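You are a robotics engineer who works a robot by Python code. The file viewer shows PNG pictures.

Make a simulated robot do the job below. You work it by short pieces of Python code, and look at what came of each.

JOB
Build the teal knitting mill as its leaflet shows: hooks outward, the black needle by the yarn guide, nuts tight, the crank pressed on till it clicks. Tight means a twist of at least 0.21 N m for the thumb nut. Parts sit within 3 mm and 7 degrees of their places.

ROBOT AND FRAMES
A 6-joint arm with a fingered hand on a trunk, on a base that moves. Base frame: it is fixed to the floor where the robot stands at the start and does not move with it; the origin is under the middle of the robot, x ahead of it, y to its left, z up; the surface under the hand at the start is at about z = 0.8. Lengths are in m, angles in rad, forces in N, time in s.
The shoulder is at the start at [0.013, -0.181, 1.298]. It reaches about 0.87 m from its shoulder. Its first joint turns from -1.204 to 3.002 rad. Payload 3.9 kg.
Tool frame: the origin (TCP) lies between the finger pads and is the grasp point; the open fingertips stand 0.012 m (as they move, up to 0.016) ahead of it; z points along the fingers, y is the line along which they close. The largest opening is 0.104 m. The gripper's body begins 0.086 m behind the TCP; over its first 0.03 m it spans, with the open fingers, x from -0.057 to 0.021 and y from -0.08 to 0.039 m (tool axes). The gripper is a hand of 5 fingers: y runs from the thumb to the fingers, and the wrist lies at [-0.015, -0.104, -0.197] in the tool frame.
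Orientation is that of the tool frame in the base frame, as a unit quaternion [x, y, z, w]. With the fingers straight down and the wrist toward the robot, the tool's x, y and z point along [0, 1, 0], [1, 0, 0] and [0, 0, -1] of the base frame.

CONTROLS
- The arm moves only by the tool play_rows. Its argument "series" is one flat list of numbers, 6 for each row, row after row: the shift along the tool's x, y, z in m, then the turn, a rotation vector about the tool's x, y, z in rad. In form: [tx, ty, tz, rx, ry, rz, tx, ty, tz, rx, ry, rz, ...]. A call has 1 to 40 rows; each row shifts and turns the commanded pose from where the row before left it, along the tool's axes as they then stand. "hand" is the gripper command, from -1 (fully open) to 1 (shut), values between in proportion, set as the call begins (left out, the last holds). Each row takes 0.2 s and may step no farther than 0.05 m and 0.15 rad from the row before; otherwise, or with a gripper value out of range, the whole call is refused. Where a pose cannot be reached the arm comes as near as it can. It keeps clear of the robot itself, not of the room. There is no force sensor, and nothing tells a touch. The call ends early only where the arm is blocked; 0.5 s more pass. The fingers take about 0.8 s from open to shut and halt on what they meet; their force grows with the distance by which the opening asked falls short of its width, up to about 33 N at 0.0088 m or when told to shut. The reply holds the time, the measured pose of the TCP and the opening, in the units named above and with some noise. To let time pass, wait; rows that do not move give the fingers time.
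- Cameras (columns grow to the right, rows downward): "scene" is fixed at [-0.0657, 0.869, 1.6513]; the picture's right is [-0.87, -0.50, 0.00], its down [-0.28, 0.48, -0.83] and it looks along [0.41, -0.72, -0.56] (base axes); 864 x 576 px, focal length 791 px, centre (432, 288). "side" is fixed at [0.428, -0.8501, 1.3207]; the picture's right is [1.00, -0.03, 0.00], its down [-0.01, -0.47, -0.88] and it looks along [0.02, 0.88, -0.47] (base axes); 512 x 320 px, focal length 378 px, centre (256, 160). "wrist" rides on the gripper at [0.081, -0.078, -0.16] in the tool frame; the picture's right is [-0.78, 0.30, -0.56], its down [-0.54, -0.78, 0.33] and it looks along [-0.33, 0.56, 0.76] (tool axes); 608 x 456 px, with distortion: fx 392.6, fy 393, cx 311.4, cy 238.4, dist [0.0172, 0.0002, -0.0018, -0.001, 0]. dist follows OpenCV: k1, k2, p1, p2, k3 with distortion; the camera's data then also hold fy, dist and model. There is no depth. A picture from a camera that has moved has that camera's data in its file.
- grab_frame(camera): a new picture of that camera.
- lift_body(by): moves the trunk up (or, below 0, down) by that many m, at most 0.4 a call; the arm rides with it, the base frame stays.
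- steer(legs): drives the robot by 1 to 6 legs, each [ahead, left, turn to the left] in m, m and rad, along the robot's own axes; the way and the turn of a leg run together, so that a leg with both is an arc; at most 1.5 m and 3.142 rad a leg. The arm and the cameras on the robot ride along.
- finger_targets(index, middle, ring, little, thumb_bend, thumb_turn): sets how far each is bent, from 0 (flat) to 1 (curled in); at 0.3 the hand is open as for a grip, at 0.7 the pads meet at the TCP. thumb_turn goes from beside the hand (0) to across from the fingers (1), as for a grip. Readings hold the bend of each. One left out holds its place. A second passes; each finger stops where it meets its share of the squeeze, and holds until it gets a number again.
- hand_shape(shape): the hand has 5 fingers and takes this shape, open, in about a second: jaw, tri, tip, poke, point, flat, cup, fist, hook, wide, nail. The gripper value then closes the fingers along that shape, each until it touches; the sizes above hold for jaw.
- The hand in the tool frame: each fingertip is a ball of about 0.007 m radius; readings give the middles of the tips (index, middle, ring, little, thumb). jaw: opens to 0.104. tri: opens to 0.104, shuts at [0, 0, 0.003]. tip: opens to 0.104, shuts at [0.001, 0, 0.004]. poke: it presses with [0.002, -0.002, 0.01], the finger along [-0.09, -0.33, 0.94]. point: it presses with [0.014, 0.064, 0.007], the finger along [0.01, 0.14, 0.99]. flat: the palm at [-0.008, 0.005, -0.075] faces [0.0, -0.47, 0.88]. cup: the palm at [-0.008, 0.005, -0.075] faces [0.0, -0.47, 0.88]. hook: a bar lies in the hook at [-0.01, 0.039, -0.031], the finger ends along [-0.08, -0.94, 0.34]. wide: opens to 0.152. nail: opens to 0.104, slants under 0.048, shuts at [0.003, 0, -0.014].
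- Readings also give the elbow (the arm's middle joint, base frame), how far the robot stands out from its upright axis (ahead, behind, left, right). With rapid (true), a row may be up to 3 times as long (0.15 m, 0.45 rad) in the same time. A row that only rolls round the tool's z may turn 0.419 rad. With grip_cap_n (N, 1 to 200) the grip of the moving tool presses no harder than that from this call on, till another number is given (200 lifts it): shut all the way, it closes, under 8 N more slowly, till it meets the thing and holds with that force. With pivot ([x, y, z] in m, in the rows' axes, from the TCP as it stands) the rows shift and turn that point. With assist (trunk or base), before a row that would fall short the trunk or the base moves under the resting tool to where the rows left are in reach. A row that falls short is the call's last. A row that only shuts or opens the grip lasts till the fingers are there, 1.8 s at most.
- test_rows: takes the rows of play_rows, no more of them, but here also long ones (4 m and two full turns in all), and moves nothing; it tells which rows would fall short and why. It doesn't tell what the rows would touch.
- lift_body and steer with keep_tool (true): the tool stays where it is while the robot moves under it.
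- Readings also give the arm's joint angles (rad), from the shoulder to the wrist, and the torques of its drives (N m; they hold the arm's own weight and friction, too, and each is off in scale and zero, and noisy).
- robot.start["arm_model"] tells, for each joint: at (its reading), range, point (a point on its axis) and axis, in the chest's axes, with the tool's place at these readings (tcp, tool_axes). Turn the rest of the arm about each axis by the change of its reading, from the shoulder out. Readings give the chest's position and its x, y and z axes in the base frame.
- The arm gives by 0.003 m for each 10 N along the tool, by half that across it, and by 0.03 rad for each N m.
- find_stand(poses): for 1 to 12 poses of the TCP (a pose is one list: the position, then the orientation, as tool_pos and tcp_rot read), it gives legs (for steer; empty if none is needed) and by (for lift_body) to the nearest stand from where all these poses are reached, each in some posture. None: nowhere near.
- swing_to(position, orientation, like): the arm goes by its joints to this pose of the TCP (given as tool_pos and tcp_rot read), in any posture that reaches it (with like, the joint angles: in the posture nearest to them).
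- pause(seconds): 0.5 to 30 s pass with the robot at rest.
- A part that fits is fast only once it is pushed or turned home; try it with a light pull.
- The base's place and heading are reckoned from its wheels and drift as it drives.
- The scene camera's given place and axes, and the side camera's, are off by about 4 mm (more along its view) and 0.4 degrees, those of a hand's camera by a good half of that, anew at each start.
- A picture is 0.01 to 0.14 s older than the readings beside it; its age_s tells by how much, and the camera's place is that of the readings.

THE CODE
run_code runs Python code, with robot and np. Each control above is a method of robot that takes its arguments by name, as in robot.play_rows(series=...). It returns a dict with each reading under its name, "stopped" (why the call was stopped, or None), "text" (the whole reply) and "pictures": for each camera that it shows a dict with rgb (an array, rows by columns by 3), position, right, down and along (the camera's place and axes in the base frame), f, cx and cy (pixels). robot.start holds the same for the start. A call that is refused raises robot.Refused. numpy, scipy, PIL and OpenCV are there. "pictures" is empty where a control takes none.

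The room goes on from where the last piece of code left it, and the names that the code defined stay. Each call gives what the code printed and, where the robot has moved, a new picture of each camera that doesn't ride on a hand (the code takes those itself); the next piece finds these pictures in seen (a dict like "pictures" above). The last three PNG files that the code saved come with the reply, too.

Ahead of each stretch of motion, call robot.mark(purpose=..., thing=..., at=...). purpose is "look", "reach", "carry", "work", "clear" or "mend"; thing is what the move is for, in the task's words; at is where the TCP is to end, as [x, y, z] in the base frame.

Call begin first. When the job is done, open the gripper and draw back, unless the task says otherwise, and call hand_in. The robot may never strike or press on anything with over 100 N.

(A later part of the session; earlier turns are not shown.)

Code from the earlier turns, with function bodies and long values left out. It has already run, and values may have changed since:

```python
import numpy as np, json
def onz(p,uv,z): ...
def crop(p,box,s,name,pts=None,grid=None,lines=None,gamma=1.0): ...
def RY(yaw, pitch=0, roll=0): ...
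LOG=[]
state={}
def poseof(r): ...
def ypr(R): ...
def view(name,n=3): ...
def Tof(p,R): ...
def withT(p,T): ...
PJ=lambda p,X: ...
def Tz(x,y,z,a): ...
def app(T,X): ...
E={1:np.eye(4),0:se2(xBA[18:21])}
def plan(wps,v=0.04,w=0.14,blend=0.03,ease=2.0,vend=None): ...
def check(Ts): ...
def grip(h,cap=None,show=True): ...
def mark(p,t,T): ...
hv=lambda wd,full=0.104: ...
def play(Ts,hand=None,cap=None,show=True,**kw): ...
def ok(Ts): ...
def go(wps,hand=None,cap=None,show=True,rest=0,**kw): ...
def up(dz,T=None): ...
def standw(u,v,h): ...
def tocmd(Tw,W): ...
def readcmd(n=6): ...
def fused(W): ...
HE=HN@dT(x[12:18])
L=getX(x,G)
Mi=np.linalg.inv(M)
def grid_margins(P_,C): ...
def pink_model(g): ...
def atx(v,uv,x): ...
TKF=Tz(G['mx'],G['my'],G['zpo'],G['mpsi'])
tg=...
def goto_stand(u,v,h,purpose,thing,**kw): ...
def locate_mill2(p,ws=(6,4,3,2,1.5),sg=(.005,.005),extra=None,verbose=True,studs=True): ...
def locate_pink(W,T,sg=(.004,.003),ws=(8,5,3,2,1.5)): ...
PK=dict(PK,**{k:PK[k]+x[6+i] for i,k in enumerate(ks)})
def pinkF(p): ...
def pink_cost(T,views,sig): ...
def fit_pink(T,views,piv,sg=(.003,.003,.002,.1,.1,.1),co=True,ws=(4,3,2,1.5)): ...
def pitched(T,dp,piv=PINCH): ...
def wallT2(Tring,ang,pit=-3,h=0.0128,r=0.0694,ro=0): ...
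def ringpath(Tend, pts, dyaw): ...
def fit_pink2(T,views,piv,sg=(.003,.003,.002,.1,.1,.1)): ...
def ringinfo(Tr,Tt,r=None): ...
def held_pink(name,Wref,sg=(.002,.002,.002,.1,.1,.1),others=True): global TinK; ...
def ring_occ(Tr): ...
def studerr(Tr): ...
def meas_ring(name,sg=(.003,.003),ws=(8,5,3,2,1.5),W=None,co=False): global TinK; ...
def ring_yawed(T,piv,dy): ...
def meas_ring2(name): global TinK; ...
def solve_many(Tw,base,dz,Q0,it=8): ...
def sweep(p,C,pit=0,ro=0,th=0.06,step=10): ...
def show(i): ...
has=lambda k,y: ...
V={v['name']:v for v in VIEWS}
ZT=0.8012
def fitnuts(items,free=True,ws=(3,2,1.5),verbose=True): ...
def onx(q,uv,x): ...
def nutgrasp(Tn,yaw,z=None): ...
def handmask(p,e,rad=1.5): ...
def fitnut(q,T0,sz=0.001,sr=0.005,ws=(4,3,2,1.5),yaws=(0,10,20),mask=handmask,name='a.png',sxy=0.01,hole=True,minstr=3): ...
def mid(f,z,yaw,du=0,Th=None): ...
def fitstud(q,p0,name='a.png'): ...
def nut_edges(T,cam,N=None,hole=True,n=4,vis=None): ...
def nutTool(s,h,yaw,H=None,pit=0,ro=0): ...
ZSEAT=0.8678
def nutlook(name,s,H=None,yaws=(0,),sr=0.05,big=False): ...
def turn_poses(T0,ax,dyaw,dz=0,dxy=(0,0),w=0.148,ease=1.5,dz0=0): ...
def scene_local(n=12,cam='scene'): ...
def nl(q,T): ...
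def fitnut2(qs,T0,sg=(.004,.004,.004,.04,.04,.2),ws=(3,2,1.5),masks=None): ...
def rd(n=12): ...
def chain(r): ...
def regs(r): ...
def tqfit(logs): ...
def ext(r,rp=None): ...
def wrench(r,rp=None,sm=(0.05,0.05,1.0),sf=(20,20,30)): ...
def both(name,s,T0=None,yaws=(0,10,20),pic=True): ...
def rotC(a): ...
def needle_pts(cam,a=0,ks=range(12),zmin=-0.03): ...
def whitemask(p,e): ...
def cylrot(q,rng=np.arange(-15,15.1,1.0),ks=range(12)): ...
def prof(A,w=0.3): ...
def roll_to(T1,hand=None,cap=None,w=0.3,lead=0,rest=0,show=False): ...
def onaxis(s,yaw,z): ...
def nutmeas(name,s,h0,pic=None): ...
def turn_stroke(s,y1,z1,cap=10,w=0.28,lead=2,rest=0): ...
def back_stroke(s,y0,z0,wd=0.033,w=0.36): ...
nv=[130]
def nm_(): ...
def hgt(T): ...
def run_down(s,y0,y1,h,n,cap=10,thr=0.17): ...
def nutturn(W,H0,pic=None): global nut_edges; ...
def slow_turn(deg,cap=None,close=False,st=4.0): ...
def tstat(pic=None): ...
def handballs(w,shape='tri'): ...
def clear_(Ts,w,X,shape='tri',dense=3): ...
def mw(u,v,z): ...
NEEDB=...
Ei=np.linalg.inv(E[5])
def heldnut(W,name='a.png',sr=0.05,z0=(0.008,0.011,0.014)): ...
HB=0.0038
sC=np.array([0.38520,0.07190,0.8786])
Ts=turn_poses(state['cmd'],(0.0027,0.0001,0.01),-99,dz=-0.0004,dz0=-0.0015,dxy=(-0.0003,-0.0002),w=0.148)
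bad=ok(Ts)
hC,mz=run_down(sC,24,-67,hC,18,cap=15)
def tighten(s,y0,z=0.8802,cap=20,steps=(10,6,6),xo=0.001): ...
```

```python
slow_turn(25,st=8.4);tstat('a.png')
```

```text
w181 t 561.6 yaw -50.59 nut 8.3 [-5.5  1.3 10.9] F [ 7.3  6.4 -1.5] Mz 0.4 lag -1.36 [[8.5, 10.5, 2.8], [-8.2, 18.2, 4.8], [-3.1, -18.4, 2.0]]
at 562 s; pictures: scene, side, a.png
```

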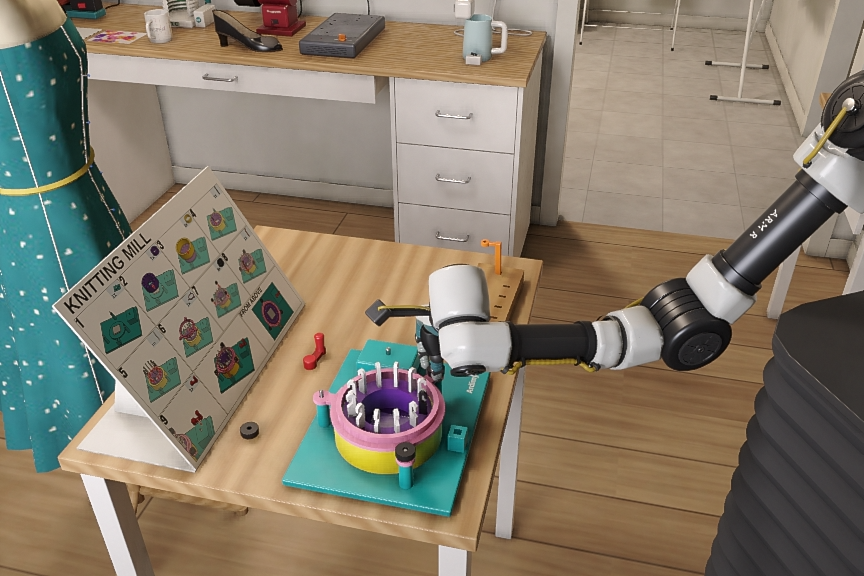

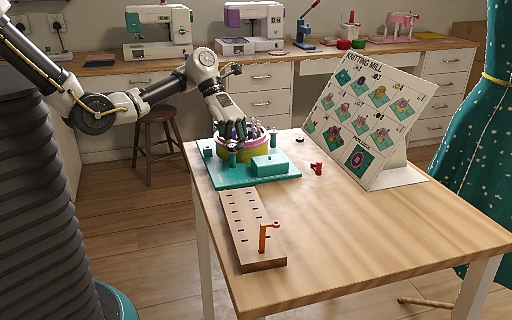

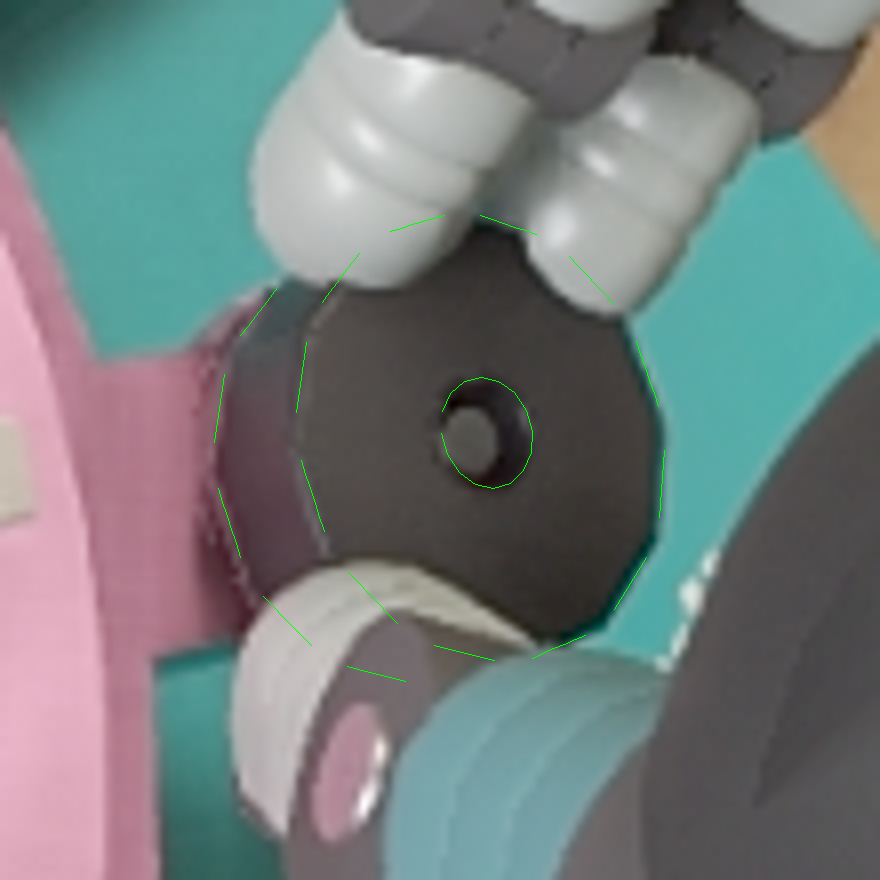

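```python
print([ (r['time'],float(ypr(poseof(r)[1])[0])) for r in LOG if 400<r['time']<447 and ypr(poseof(r)[1])[0]<20])
print([ (r['time'],float(ypr(poseof(r)[1])[0])) for r in LOG if 525<r['time']<556 and ypr(poseof(r)[1])[0]<-20])
need=[('A',0.006,[53,80,110,143]),('A',0.045,[150]),('n1',0.002,[67]),('n1',0.025,[67]),('gd',0.014,[103]),('gd',0.055,[103]),('so',0.01,[106]),('so',0.06,[106]),('hub',0.002,[8]),('hub',0.03,[8]),('sh',0,[16]),('sh',0.03,[16])]
P_=np.array([Tof(tg[k]+[0,0,dz],RY(y)) for k,dz,ys in need for y in ys]);lab=[(k,dz,y) for k,dz,ys in need for y in ys]
Cc=np.array([[0,u,v,h] for u in np.arange(-0.62,-0.44,0.02) for v in np.arange(-0.16,0.17,0.04) for h in(10,15,20,25,30,35,40,45)])
mg=grid_margins(P_,Cc)
for name,idx in[('all',range(len(lab))),('no guide',[i for i,l in enumerate(lab) if l[0] not in('gd','so')]),('guide+crank',[i for i,l in enumerate(lab) if l[0] in('gd','so','hub','sh')]),('nut',[i for i,l in enumerate(lab) if l[0] in('A','n1')])]:
    m=mg[:,list(idx)].min(1);o=np.argsort(-m)[:5];print(name)
    for i in o:print('  ',Cc[i].round(2),m[i].round(2),mg[i].round(2))
```

```text
[(404.4, 9.17), (409.0, 9.41), (413.5, 9.49), (418.3, 9.24), (422.8, 9.33), (427.5, 9.66), (432.2, 9.17), (437.0, 9.41), (441.6, 9.49), (446.3, 9.82)]
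[(526.6, -66.82), (531.2, -67.04), (535.9, -66.93), (540.8, -66.68), (545.5, -66.68), (550.2, -66.68), (555.0, -66.21)]
all
   [ 0.   -0.46  0.12 10.  ] -0.1 [ 0.27  0.4   0.22  0.04 -0.1   0.18  0.26  0.18  0.23  0.22  0.19  0.42
  0.43  0.4   0.44]
   [ 0.   -0.48  0.12 15.  ] -0.31 [ 0.39  0.51  0.26  0.07 -0.07  0.14  0.24 -0.31  0.25  0.31  0.21  0.47
  0.53  0.52  0.55]
   [ 0.   -0.52  0.08 25.  ] -0.32 [ 0.53  0.62  0.36  0.07  0.03 -0.32  0.14  0.23 -0.31  0.33  0.23  0.45
  0.51  0.64  0.56]
   [ 0.   -0.5   0.08 25.  ] -0.35 [ 0.51  0.62  0.35  0.07 -0.06  0.23  0.3   0.28 -0.35  0.27  0.17  0.52
  0.58  0.57  0.49]
   [ 0.   -0.52  0.08 30.  ] -0.37 [ 0.63  0.71  0.41  0.11 -0.03  0.18  0.27  0.19 -0.32  0.28 -0.37  0.5
  0.56  0.59  0.51]
no guide
   [ 0.   -0.5  -0.16 45.  ] 0.12 [ 0.35  0.5   0.53  0.25  0.12  0.21  0.28 -1.75 -2.54  0.11  0.16  0.49
  0.51  0.27  0.3 ]
   [ 0.   -0.52 -0.12 45.  ] 0.11 [ 0.47  0.62  0.55  0.24  0.11  0.19  0.27 -1.72 -2.67  0.31  0.21  0.56
  0.6   0.45  0.47]
   [ 0.   -0.46 -0.08 45.  ] 0.1 [ 0.43  0.62  0.64  0.24  0.11  0.54  0.58 -1.23 -4.69  0.1  -0.01  0.54
  0.59  0.34  0.1 ]
   [ 0.   -0.54 -0.08 45.  ] 0.1 [ 0.59  0.73  0.57  0.24  0.1   0.13  0.23 -1.84 -2.55  0.3   0.2   0.54
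  0.59  0.55  0.47]
   [ 0.   -0.48 -0.16 45.  ] 0.09 [ 0.3   0.47  0.53  0.23  0.09  0.32  0.38 -1.87 -2.4   0.02  0.06  0.45
  0.47  0.21  0.24]
guide+crank
   [ 0.   -0.56  0.04 25.  ] 0.26 [ 0.48  0.52  0.24 -0.64 -0.68 -0.56 -0.49  0.29  0.34  0.4   0.35  0.26
  0.34  0.53  0.58]
   [ 0.   -0.46  0.12 10.  ] 0.18 [ 0.27  0.4   0.22  0.04 -0.1   0.18  0.26  0.18  0.23  0.22  0.19  0.42
  0.43  0.4   0.44]
   [ 0.   -0.56  0.04 20.  ] 0.16 [ 0.39  0.45 -0.01 -0.72 -0.7  -0.67 -0.61  0.28  0.37  0.26  0.17  0.16
  0.25  0.44  0.47]
   [ 0.   -0.52  0.08 15.  ] 0.15 [ 0.34  0.45  0.32 -0.54 -0.54 -0.55 -0.45  0.2   0.29  0.22  0.15  0.31
  0.38  0.41  0.45]
   [ 0.   -0.52  0.04 20.  ] 0.14 [ 0.34  0.46  0.36 -0.44 -0.44 -0.43 -0.37  0.42  0.14  0.25  0.17  0.38
  0.44  0.39  0.43]
nut
   [ 0.   -0.48  0.04 45.  ] 0.24 [ 0.5   0.26  0.72  0.36  0.24  0.58  0.62 -1.4  -5.76 -1.08 -2.48  0.61
  0.63 -1.18 -2.64]
   [ 0.   -0.46  0.   45.  ] 0.23 [ 0.48  0.54  0.73  0.36  0.23  0.62  0.66 -2.36 -2.52 -0.34 -1.68  0.73
  0.77 -0.74 -1.48]
   [ 0.   -0.46  0.08 40.  ] 0.19 [ 0.48  0.29  0.77  0.32  0.19  0.61  0.66 -0.31 -5.09 -1.07 -2.05  0.59
  0.6  -0.94 -3.28]
   [ 0.   -0.48  0.   45.  ] 0.17 [ 0.54  0.59  0.81  0.31  0.17  0.56  0.6  -1.55 -4.77 -0.59 -2.4   0.72
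  0.77 -0.78 -1.57]
   [ 0.   -0.5   0.04 45.  ] 0.17 [ 0.53  0.39  0.75  0.3   0.17  0.51  0.56 -1.15 -1.58 -2.5  -2.54  0.61
  0.64 -1.32 -3.53]
at 562 s; pictures: none, as the robot has not moved
```

```python
C2=np.array([[0,u,v,h] for u,v,h in[(-0.5,0.04,40),(-0.48,0.04,40),(-0.48,0.06,38),(-0.5,0.02,42),(-0.49,0.04,42),(-0.5,0.06,42)]],float)
for c,m in zip(C2,grid_margins(P_[:7],C2)):print(c,m.round(2))
SA=(-0.49,0.04,41)
Tr,e_=readcmd();print(Tr[:3,3],state['cmd'][:3,3],ypr(Tr[:3,:3]),ypr(state['cmd'][:3,:3]))
state['cmd']=Tof(state['cmd'][:3,3],Tr[:3,:3])
st=standw(*SA);B1=Tz(st[0],st[1],0,st[2]);b0=state['r']['robot x, y, heading'];B0=E[5]@Tz(b0[0],b0[1],0,b0[2])
Tp=Ei@B0@np.linalg.inv(B1)@Tof(mw(0.165,0.035,0.938),RY(55));print(app(Mi@E[5],Tp[:3,3]),ypr(Tp[:3,:3]))
T1=up(0.022);T1[:3,:3]=RY(-42);T2=up(0.05);T2[:3,:3]=RY(-15)
Ts=[state['cmd']@Tz(0,0,0,-0.003)]+plan([T1,T2,Tp],v=[0.012,0.02,0.03],w=0.145);print(len(Ts),ok(Ts),check(Ts),clear_(Ts,0.042,NEEDB))
```

```text
[ 0.   -0.5   0.04 40.  ] [0.63 0.71 0.66 0.18 0.05 0.45 0.5 ]
[ 0.   -0.48  0.04 40.  ] [0.56 0.65 0.72 0.22 0.08 0.53 0.58]
[ 0.   -0.48  0.06 38.  ] [0.57 0.67 0.69 0.19 0.05 0.52 0.56]
[ 0.   -0.5   0.02 42.  ] [0.63 0.7  0.7  0.21 0.08 0.46 0.51]
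[ 0.   -0.49  0.04 42.  ] [0.58 0.57 0.76 0.25 0.11 0.51 0.56]
[ 0.   -0.5   0.06 42.  ] [0.57 0.5  0.73 0.24 0.11 0.48 0.53]
[0.38406531 0.07557062 0.88204728] [0.38442048 0.07596677 0.8802    ] [-51.64   0.04  -0.01] [-51.95  -0.     0.  ]
[-0.02010031 -0.10098232  0.938     ] [45.5 -0.   0. ]
16 None (np.float64(0.0001), np.float64(0.23), np.float64(0.14), array([ 0.18,  0.73,  0.  ,  1.75,  0.66, -1.23,  0.16])) (0.015, 0, [0.0, -0.036, -0.031, 0.011])
at 562 s; pictures: scene, side
```

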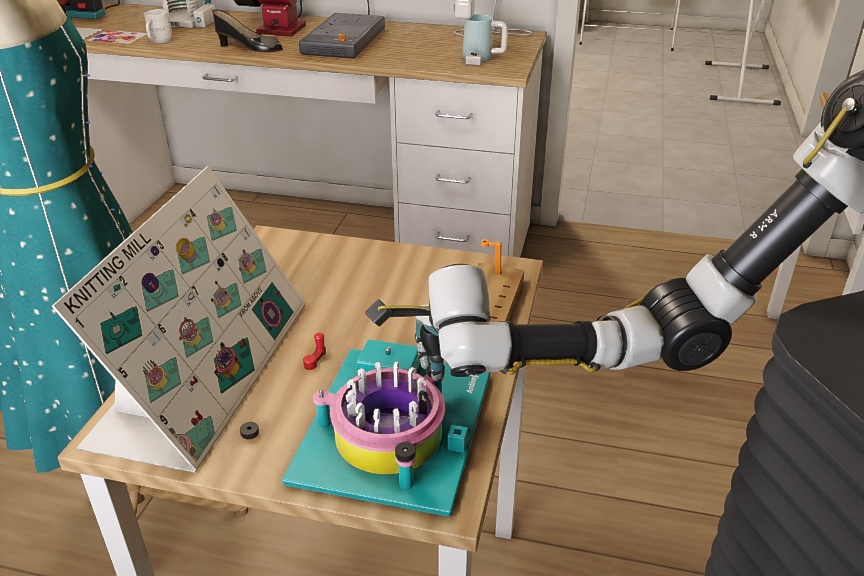

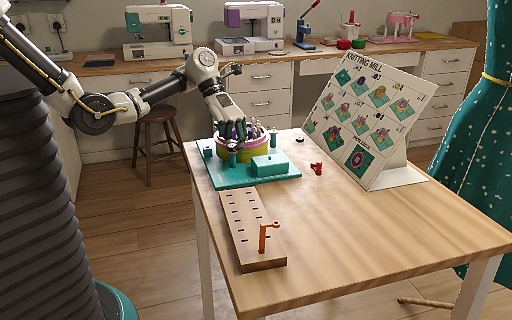

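```python
SA=(-0.49,0.04,42)
mark('clear','thumb nut',Tp);play(Ts,hand=hv(0.042))
goto_stand(*SA,'reach','thumb nut')
nm=nm_();W=V[nm]=view(nm);F=E[6]@fused(W);q=withT(W,F@HE)
T1n=Tz(0.5976,0.2597,ZT+0.0036,np.radians(22.2))
crop(W,(0,0,608,456),2,'a.png',grid=50,lines=nl(q,T1n)+[PJ(q,app(TKF,e)) for e in pink_model(PK)[0][:6]])
```

```text
t 565.2 stop None p [0.4177 0.0689 0.9392] ypr [45.44  0.3   0.13] w 0.0419 q [0.195, 0.721, 0.0, 1.756, 0.651, -1.258, 0.161]
  err(tool axes) mm [-0.2  0.2 -1.2] deg [0.3  0.13 0.06]
hand ends at [0.165 0.046 0.938] leaflet 0.105
t 567.4 stop None p [0.5563 0.261  0.9394] ypr [55.81  0.18  0.19] w 0.0419 q [0.195, 0.721, 0.0, 1.754, 0.651, -1.257, 0.162]
[-0.0763, 0.0753, 1.006]
0.00026749843241739754 [0.55593824 0.26065701 0.93961337] [0.55516413 0.26134578 0.938     ]
at 567 s; pictures: scene, side, a.png
```

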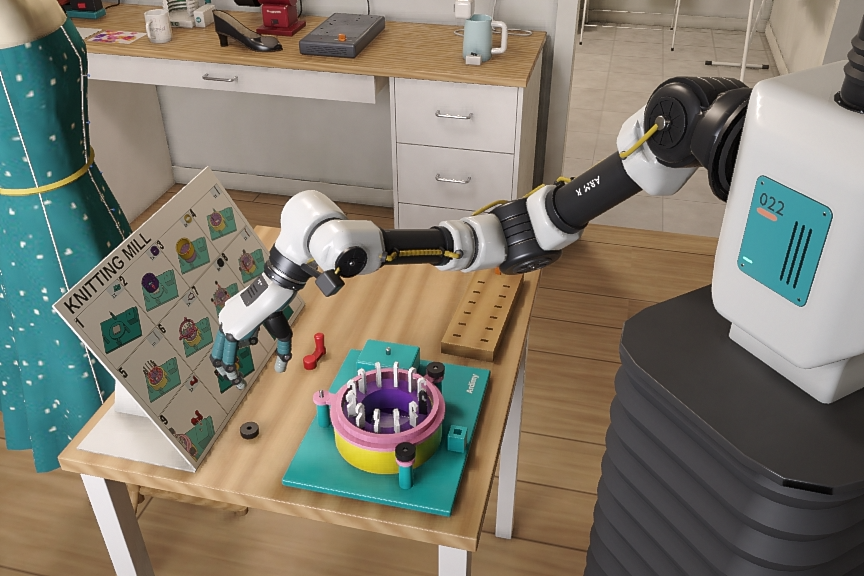

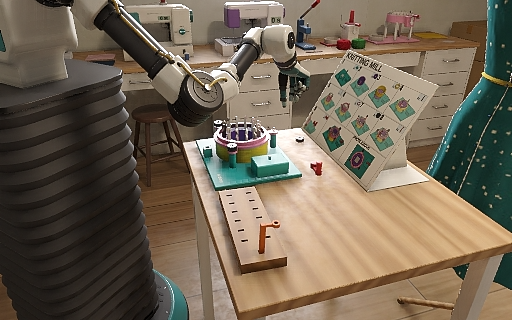

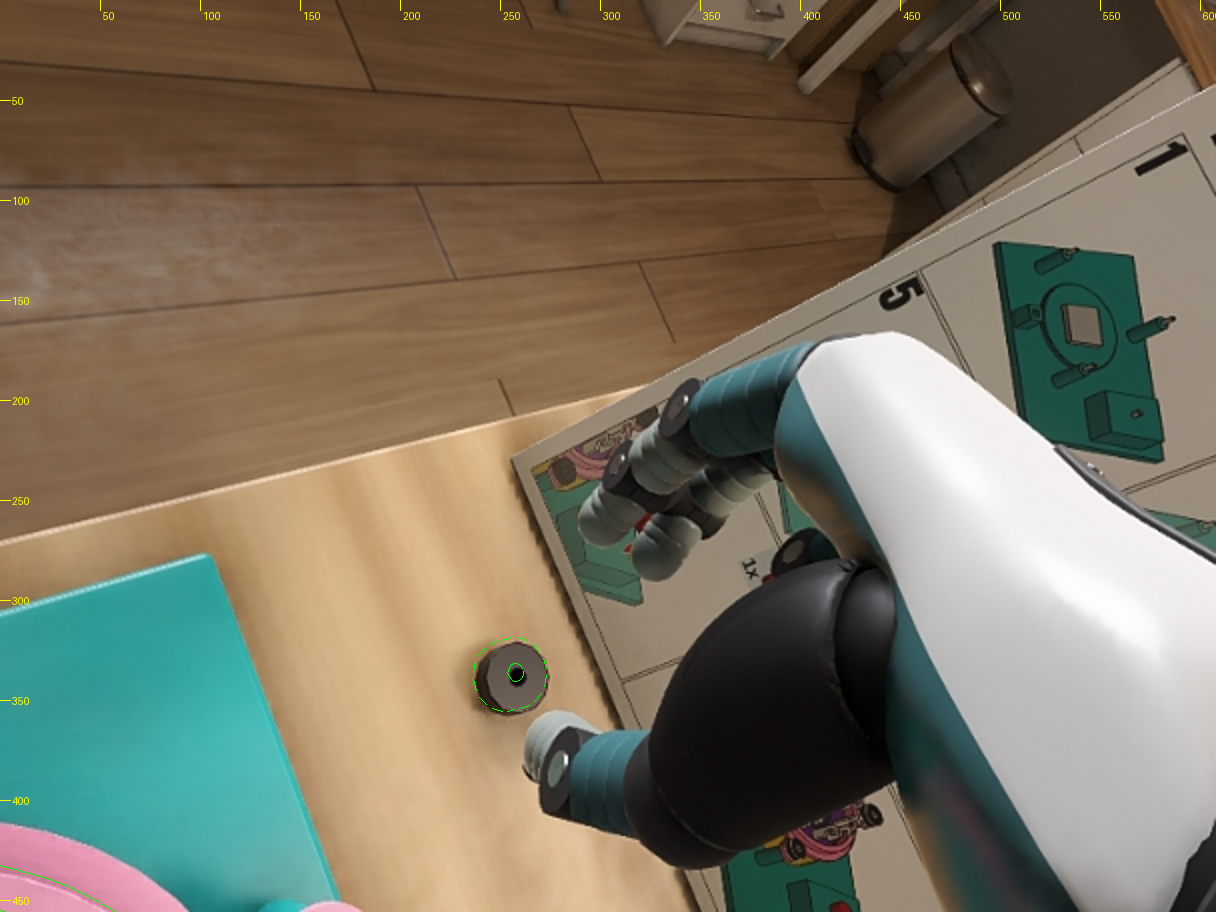

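```python
q=locate_mill2(W,ws=(6,4,3,2,1.5),sg=(0.004,0.003),extra=ring_occ(TKF));d=W['Tt'][:3,3]-F[:3,3];print(d*1000);E[6]=Tz(d[0],d[1],0,0)@E[6];Ei=np.linalg.inv(E[6])
Tn=fitnut(q,T1n,sz=0.0005);ang=np.degrees(np.arctan2(Tn[1,0],Tn[0,0]))%30;print(Tn[:3,3],ang)
def leafclear(Ts,w,shape='tri'):
    B=handballs(w,shape);o=9
    for T in Ts:
        X=app(Mi@E[state['stand']]@T,B[:,:3]);o=min(o,((0.245+(X[:,2]-0.8015)*np.tan(np.radians(30))-X[:,0])*np.cos(np.radians(30))-B[:,3]).min())
    return round(o,4)
for yaw in(ang+15+30,ang+15+60):
    Tg=nutgrasp(Tn,yaw,Tn[2,3]+0.0049+0.0040);Tc=tocmd(Tg,W)
    Ts=plan([up(0.03,Tc),Tc],v=[0.03,0.011],ease=2);print(yaw,len(Ts),ok(Ts),check(Ts),leafclear(Ts,0.042))
```

```text
mill locate [('w182', 12, 0.11)] [ 1.1  0.5 -0.   0.   0.  -0.4]
[-0.66519085  1.01771606  0.00503649]
  nut fit 56.2 ('w182', 74, 0.08) sd [ 0.24  0.1   0.46  4.93  4.96 33.76]
[0.59760288 0.25899451 0.80480634] 22.472921425583344
67.47292142558334 9 None (np.float64(0.0), np.float64(0.78), np.float64(0.15), array([ 0.34,  0.59,  0.  ,  1.2 ,  0.82, -0.99, -0.45])) 0.0111
97.47292142558334 10 None (np.float64(0.0001), np.float64(0.73), np.float64(0.26), array([ 0.63,  0.6 ,  0.  ,  0.78,  1.09, -1.24, -1.23])) 0.0171
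at 567 s; pictures: scene, side, a.png
```

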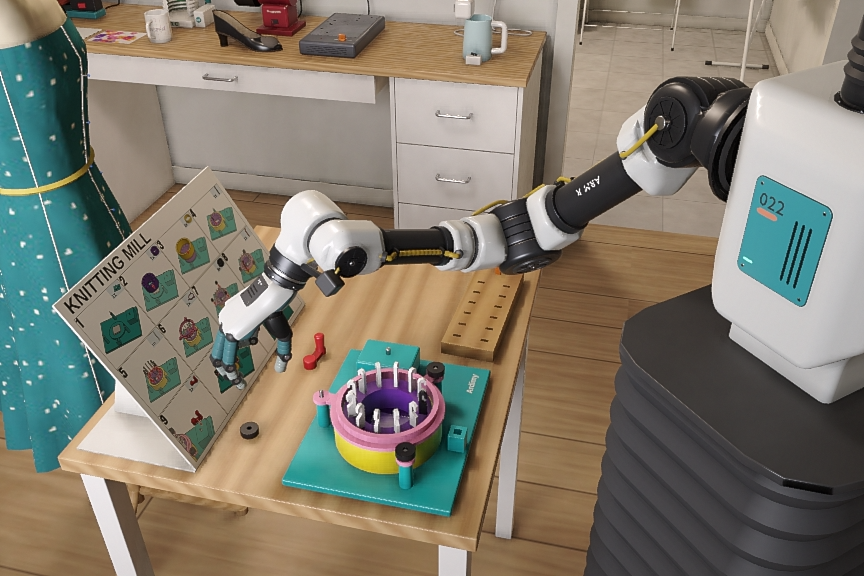

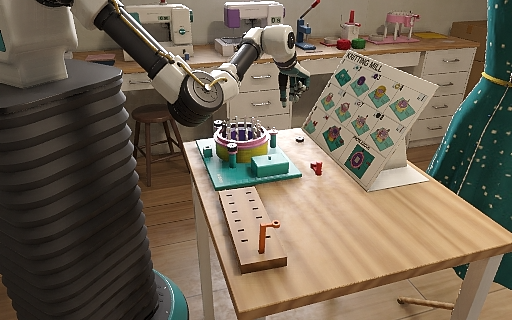

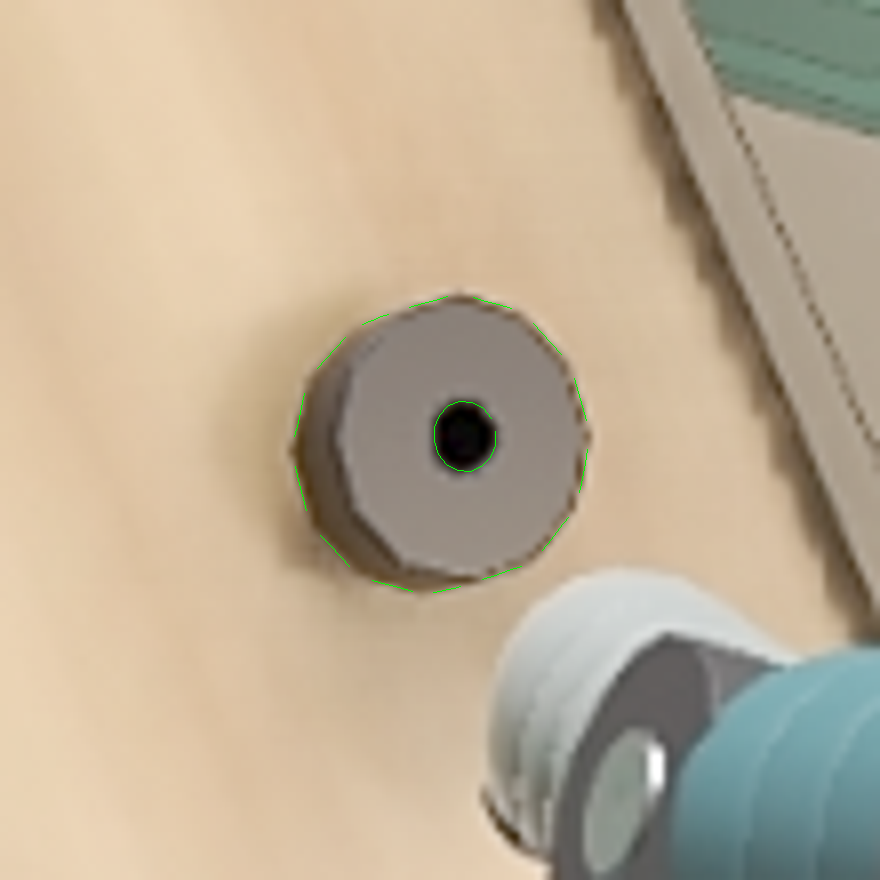

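```python
Tq=up(0.022,Tc);Tq[:3,:3]=RY(ypr(Tc[:3,:3])[0]-1)
Ts=plan([Tq,Tc],v=[0.03,0.009],ease=2);bad=ok(Ts);print(len(Ts),bad,leafclear(Ts,0.042))
if not bad:
    mark('reach','thumb nut',Tc);play(Ts+[Ts[-1]])
    nm=nm_();W=V[nm]=view(nm,2);H_=heldnut(W,z0=(0.006,0.009,0.012))
    if np.hypot(*H_[:2,3])<0.0028 and 0.0065<H_[2,3]<0.011:
        grip(1,9);mark('carry','thumb nut',up(0.012));go([up(0.012)],v=0.006,ease=1)
        nm=nm_();W=V[nm]=view(nm);HN=heldnut(W,'b.png')
```

```text
10 None 0.0171
t 570.4 stop None p [0.5969 0.2603 0.8146] ypr [97.34  0.12 -0.11] w 0.0419 q [0.602, 0.606, 0.0, 0.838, 1.084, -1.246, -1.196]
  err(tool axes) mm [0.5 0.1 0. ] deg [ 0.17 -0.01  0.17]
  nut fit 44.6 ('w183', 69, 0.1) sd [ 0.4   0.22  0.55 20.85 21.26 28.82]
  held [-0.5  2.2 10.1] [-0.015  0.004 -1.   ] [[9.0, 28.4, 3.8], [-8.8, 27.6, 3.8], [0.8, -28.2, 2.9]]
t 571.8 stop None p [0.5969 0.2598 0.8143] ypr [97.34  0.24 -0.1 ] w 0.0191 q [0.602, 0.607, 0.0, 0.836, 1.084, -1.246, -1.196]
  err(tool axes) mm [ 0.6 -0.4  0.3] deg [ 0.29 -0.    0.17]
  bend [0.64, 0.63, 0.96, 0.97, 0.6, 1.0] tips [[0.0092, 0.0142, 0.0033], [-0.0089, 0.0159, 0.0035], [-0.0244, -0.0066, -0.0571], [-0.0376, -0.0081, -0.0631], [-0.0007, -0.0198, 0.0034]]
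t 572.9 stop None p [0.5976 0.2596 0.8273] ypr [97.34  0.24 -0.1 ] w 0.0186 q [0.579, 0.621, 0.0, 0.906, 1.087, -1.269, -1.148]
  err(tool axes) mm [-0.1 -0.7 -0.7] deg [ 0.29 -0.    0.17]
  nut fit 30.2 ('w184', 43, 0.07) sd [ 0.44  0.33  0.66 29.46 20.53 38.07]
  held [-1.7 -0.9  9. ] [ 0.015  0.026 -1.   ] [[9.2, 14.2, 3.3], [-8.9, 15.9, 3.5], [-0.7, -19.8, 3.4]]
at 573 s; pictures: scene, side, a.png, b.png
```

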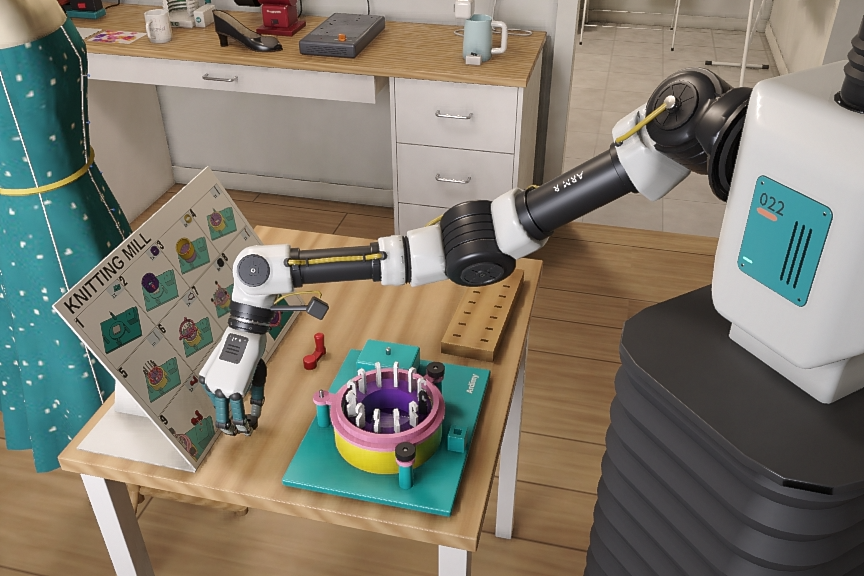

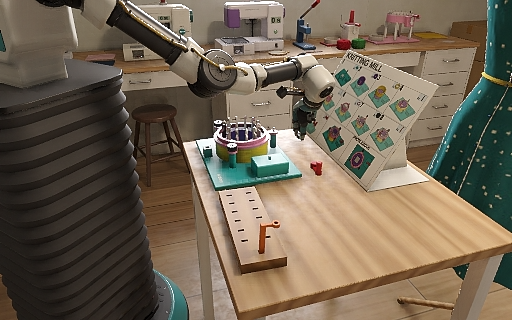

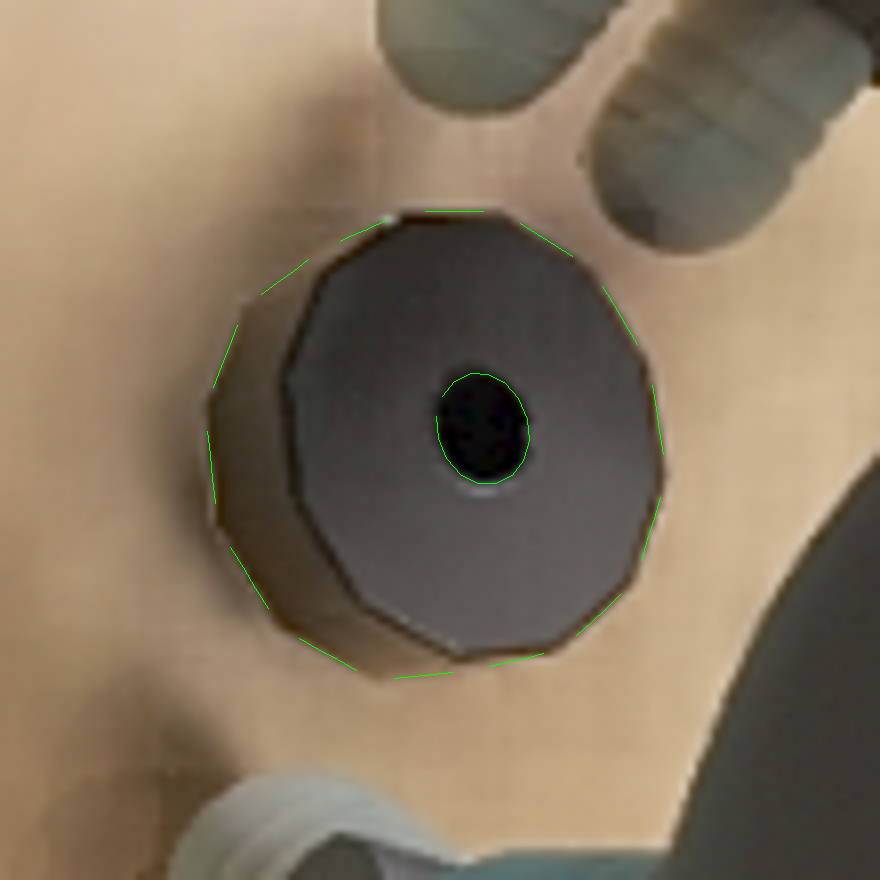

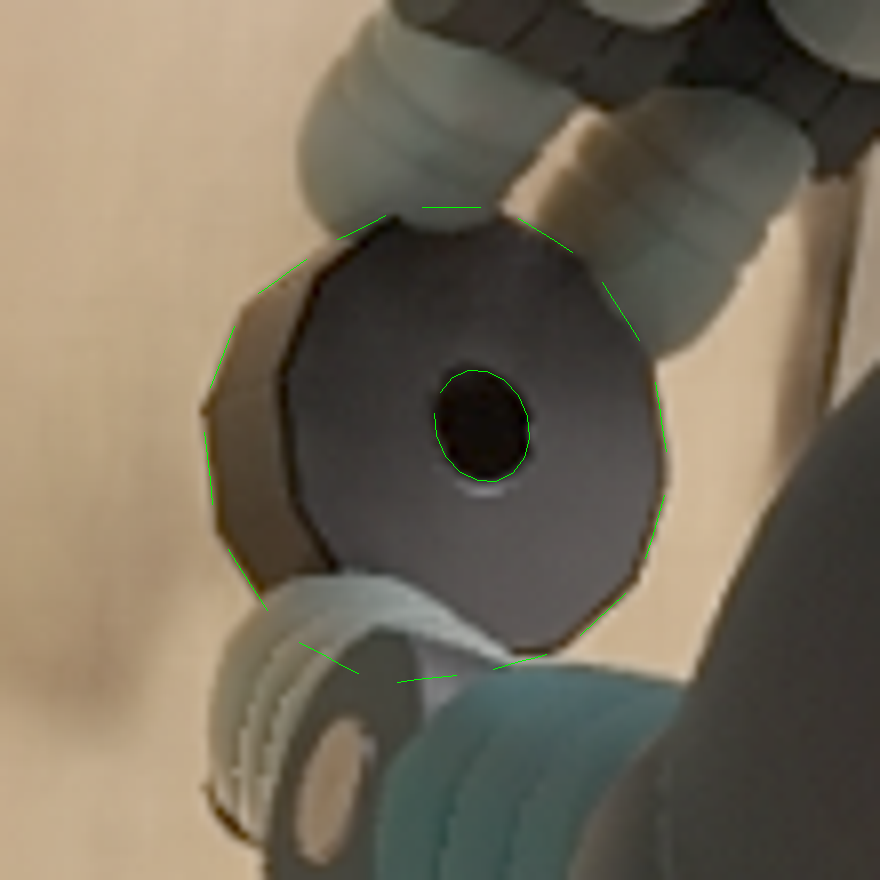

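```python
sA0=L['studA'].copy()
Th=Ei@nutTool(sA0,0.8798+HB+0.028,144)
Tm=Ei@Tof(mw(0.18,0.028,0.895),RY(115));Tm2=Ei@Tof(mw(0.135,0.012,0.92),RY(133))
Ts=plan([Tm,Tm2,Th],v=0.028,w=0.13,ease=2);Tl=[Ei@nutTool(sA0,ZSEAT+0.006,y) for y in(144,120,90,60,52)]
bad=ok(Ts+Tl);print(len(Ts),bad,check(Ts),clear_(Ts,0.02,NEEDB),leafclear(Ts,0.02),[clear_([T],0.02,NEEDB)[0] for T in Tl])
if not bad:
    mark('carry','thumb nut',Th);play(Ts+[Ts[-1]])
    nm=nm_();W=V[nm]=view(nm);qp=locate_pink(W,TKF,sg=(.003,.004),ws=(8,5,3,2,1.5));print(nm,W['Tt'][:3,3],(E[6]@state['cmd'])[:3,3])
    c8=np.round(PJ(qp,sA0)[0]-(35,30));crop(qp,(c8[0],c8[1],c8[0]+60,c8[1]+60),14,'a.png',pts=qp['pts'],gamma=0.8)
    HN=heldnut(W,'b.png');crop(W,(0,0,608,456),2,'c.png',pts=qp['pts'])
```

```text
9 None (np.float64(0.0), np.float64(0.2), np.float64(0.1), array([ 0.38,  0.83,  0.  ,  1.41,  1.45, -1.81, -1.46])) (0.0186, 8, [0.009, 0.018, 0.004, 0.007]) 0.0287 [0.0123, 0.0219, 0.0286, 0.0156, 0.0118]
t 575.9 stop None p [0.5047 0.1974 0.9218] ypr [144.26  -0.     0.26] w 0.0186 q [0.379, 0.822, 0.0, 1.422, 1.452, -1.815, -1.443]
  err(tool axes) mm [-0.5 -0.1 -1.2] deg [-0.    0.26 -0.21]
  pink locate [('w185', 334, 0.11)] [-0.4 -0.7  0.3 -0.3  0.5 -0.2]
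w185 [0.50537181 0.19487935 0.92113642] [0.50463047 0.19487761 0.9206454 ]
  nut fit 25.2 ('w185', 41, 0.09) sd [ 0.26  0.49  0.71 32.86 23.47 39.34]
  held [-1.8 -0.9  8.9] [ 0.024  0.007 -1.   ] [[9.2, 14.2, 3.3], [-8.9, 15.9, 3.5], [-0.7, -19.8, 3.4]]
at 576 s; pictures: scene, side, a.png, b.png, c.png
```

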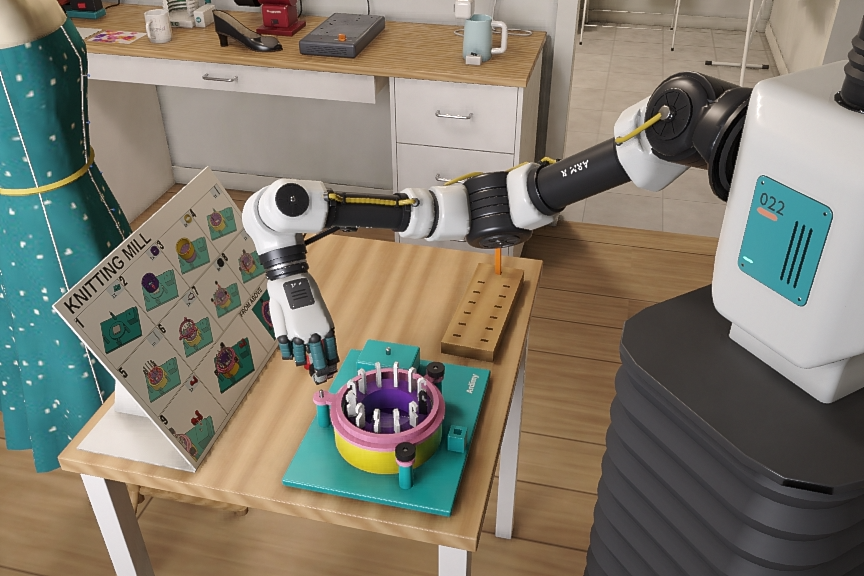

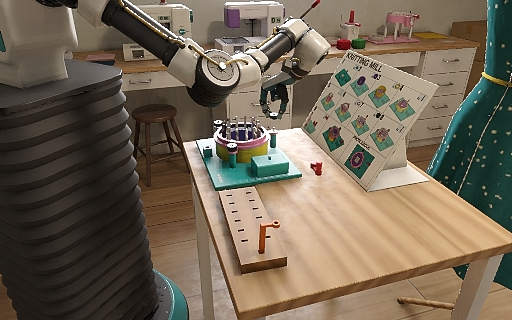

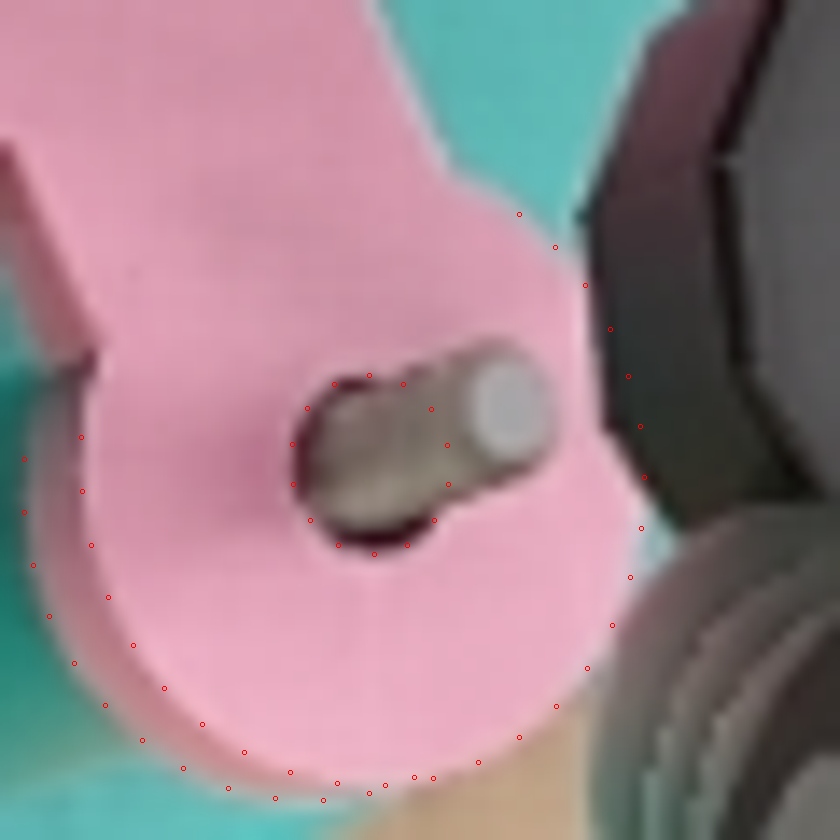

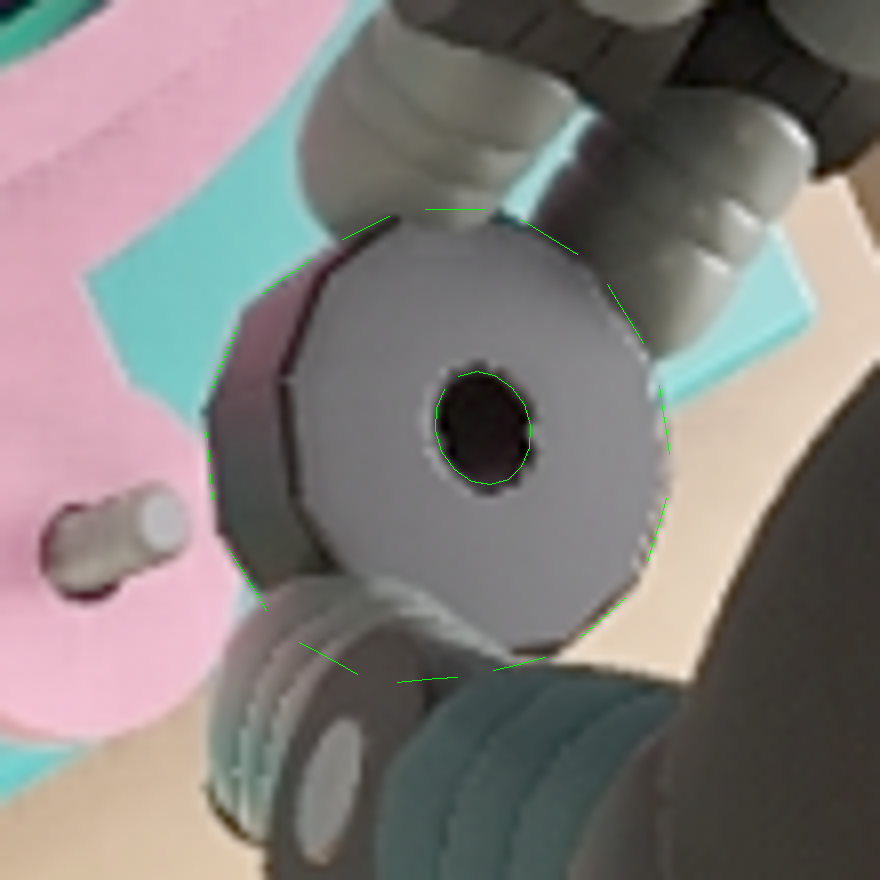

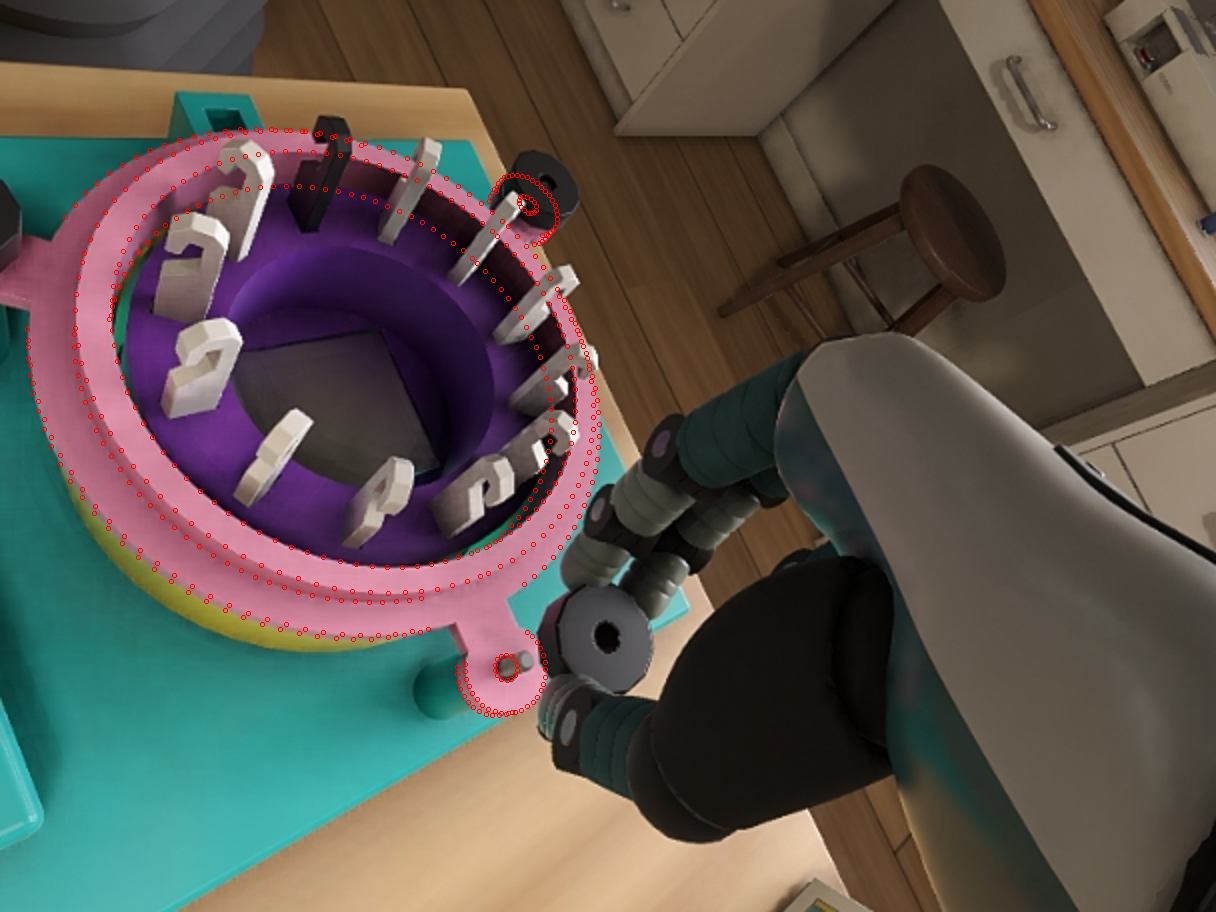

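```python
ps=[onz(qp,[c8+np.array([508,406])/14-0.46],ZSEAT+h)[0] for h in(0.0115,0.012,0.013)]
for p in ps:print(p,((p-app(TKF,[0.1001,0,0]))*1000).round(2))
sA=np.r_[(0.6*ps[1]+0.4*(app(TKF,[0.1001,0,0])+[-0.0003,0.00055,0]))[:2],0.8786];print(sA)
Tc=tocmd(nutTool(sA,ZSEAT+0.012+HB+0.003,144),W)
Ts=plan([up(0.008,Tc),Tc],v=[0.011,0.005],ease=1.5);bad=ok(Ts);print(len(Ts),bad,clear_(Ts,0.02,NEEDB))
if not bad:
    mark('carry','thumb nut',Tc);play(Ts+[Ts[-1]])
    W,Tn,Tj=both(nm_(),sA,yaws=(0,))
```

```text
[0.5058097  0.19630705 0.8793    ] [-0.52  0.57 17.49]
[0.50584595 0.19603698 0.8798    ] [-0.49  0.3  17.99]
[0.50591845 0.19549685 0.8808    ] [-0.41 -0.24 18.99]
[0.50591997 0.19613737 0.8786    ]
5 None (0.0125, 4, [0.01, 0.025, -0.012, 0.008])
t 577.4 stop None p [0.5036 0.1993 0.8954] ypr [144.26   0.05  -0.1 ] w 0.0186 q [0.368, 0.782, 0.0, 1.377, 1.4, -1.787, -1.501]
  err(tool axes) mm [-1.9  0.8 -0.4] deg [ 0.03  0.21 -0.34]
  pink locate [('w186', 283, 0.12)] [ 0.5 -1.1 -0.3  0.4  0.6 -0.8]
  nut fit 23.0 ('w186', 40, 0.13) sd [ 0.24  0.44  0.6  33.94 25.71 45.74]
   scene [('scene', 387, 0.19)] [-0.1 -0.4 -1.  -0.6]
  fit [('w186', 42, 0.15), ('scene', 26, 0.23)]
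  sd [ 0.16  0.19  0.27 25.51 22.35 39.54]
  wrist only [ 0.6  0.4 18.6] joint [ 0.6  0.4 18.7] tilt [-1.  -0.9] in tool [-0.0018 -0.0009  0.0088] [-0.0017 -0.0008  0.0087]
  tool [0.5048 0.1956 0.8952] [144.17   0.12  -0.1 ] tips [[0.0092, 0.0142, 0.0033], [-0.0089, 0.0159, 0.0035], [-0.0007, -0.0198, 0.0034]]
  F [-0.   0.6  0.2] Mz 0.0
at 577 s; pictures: scene, side, a.png
```

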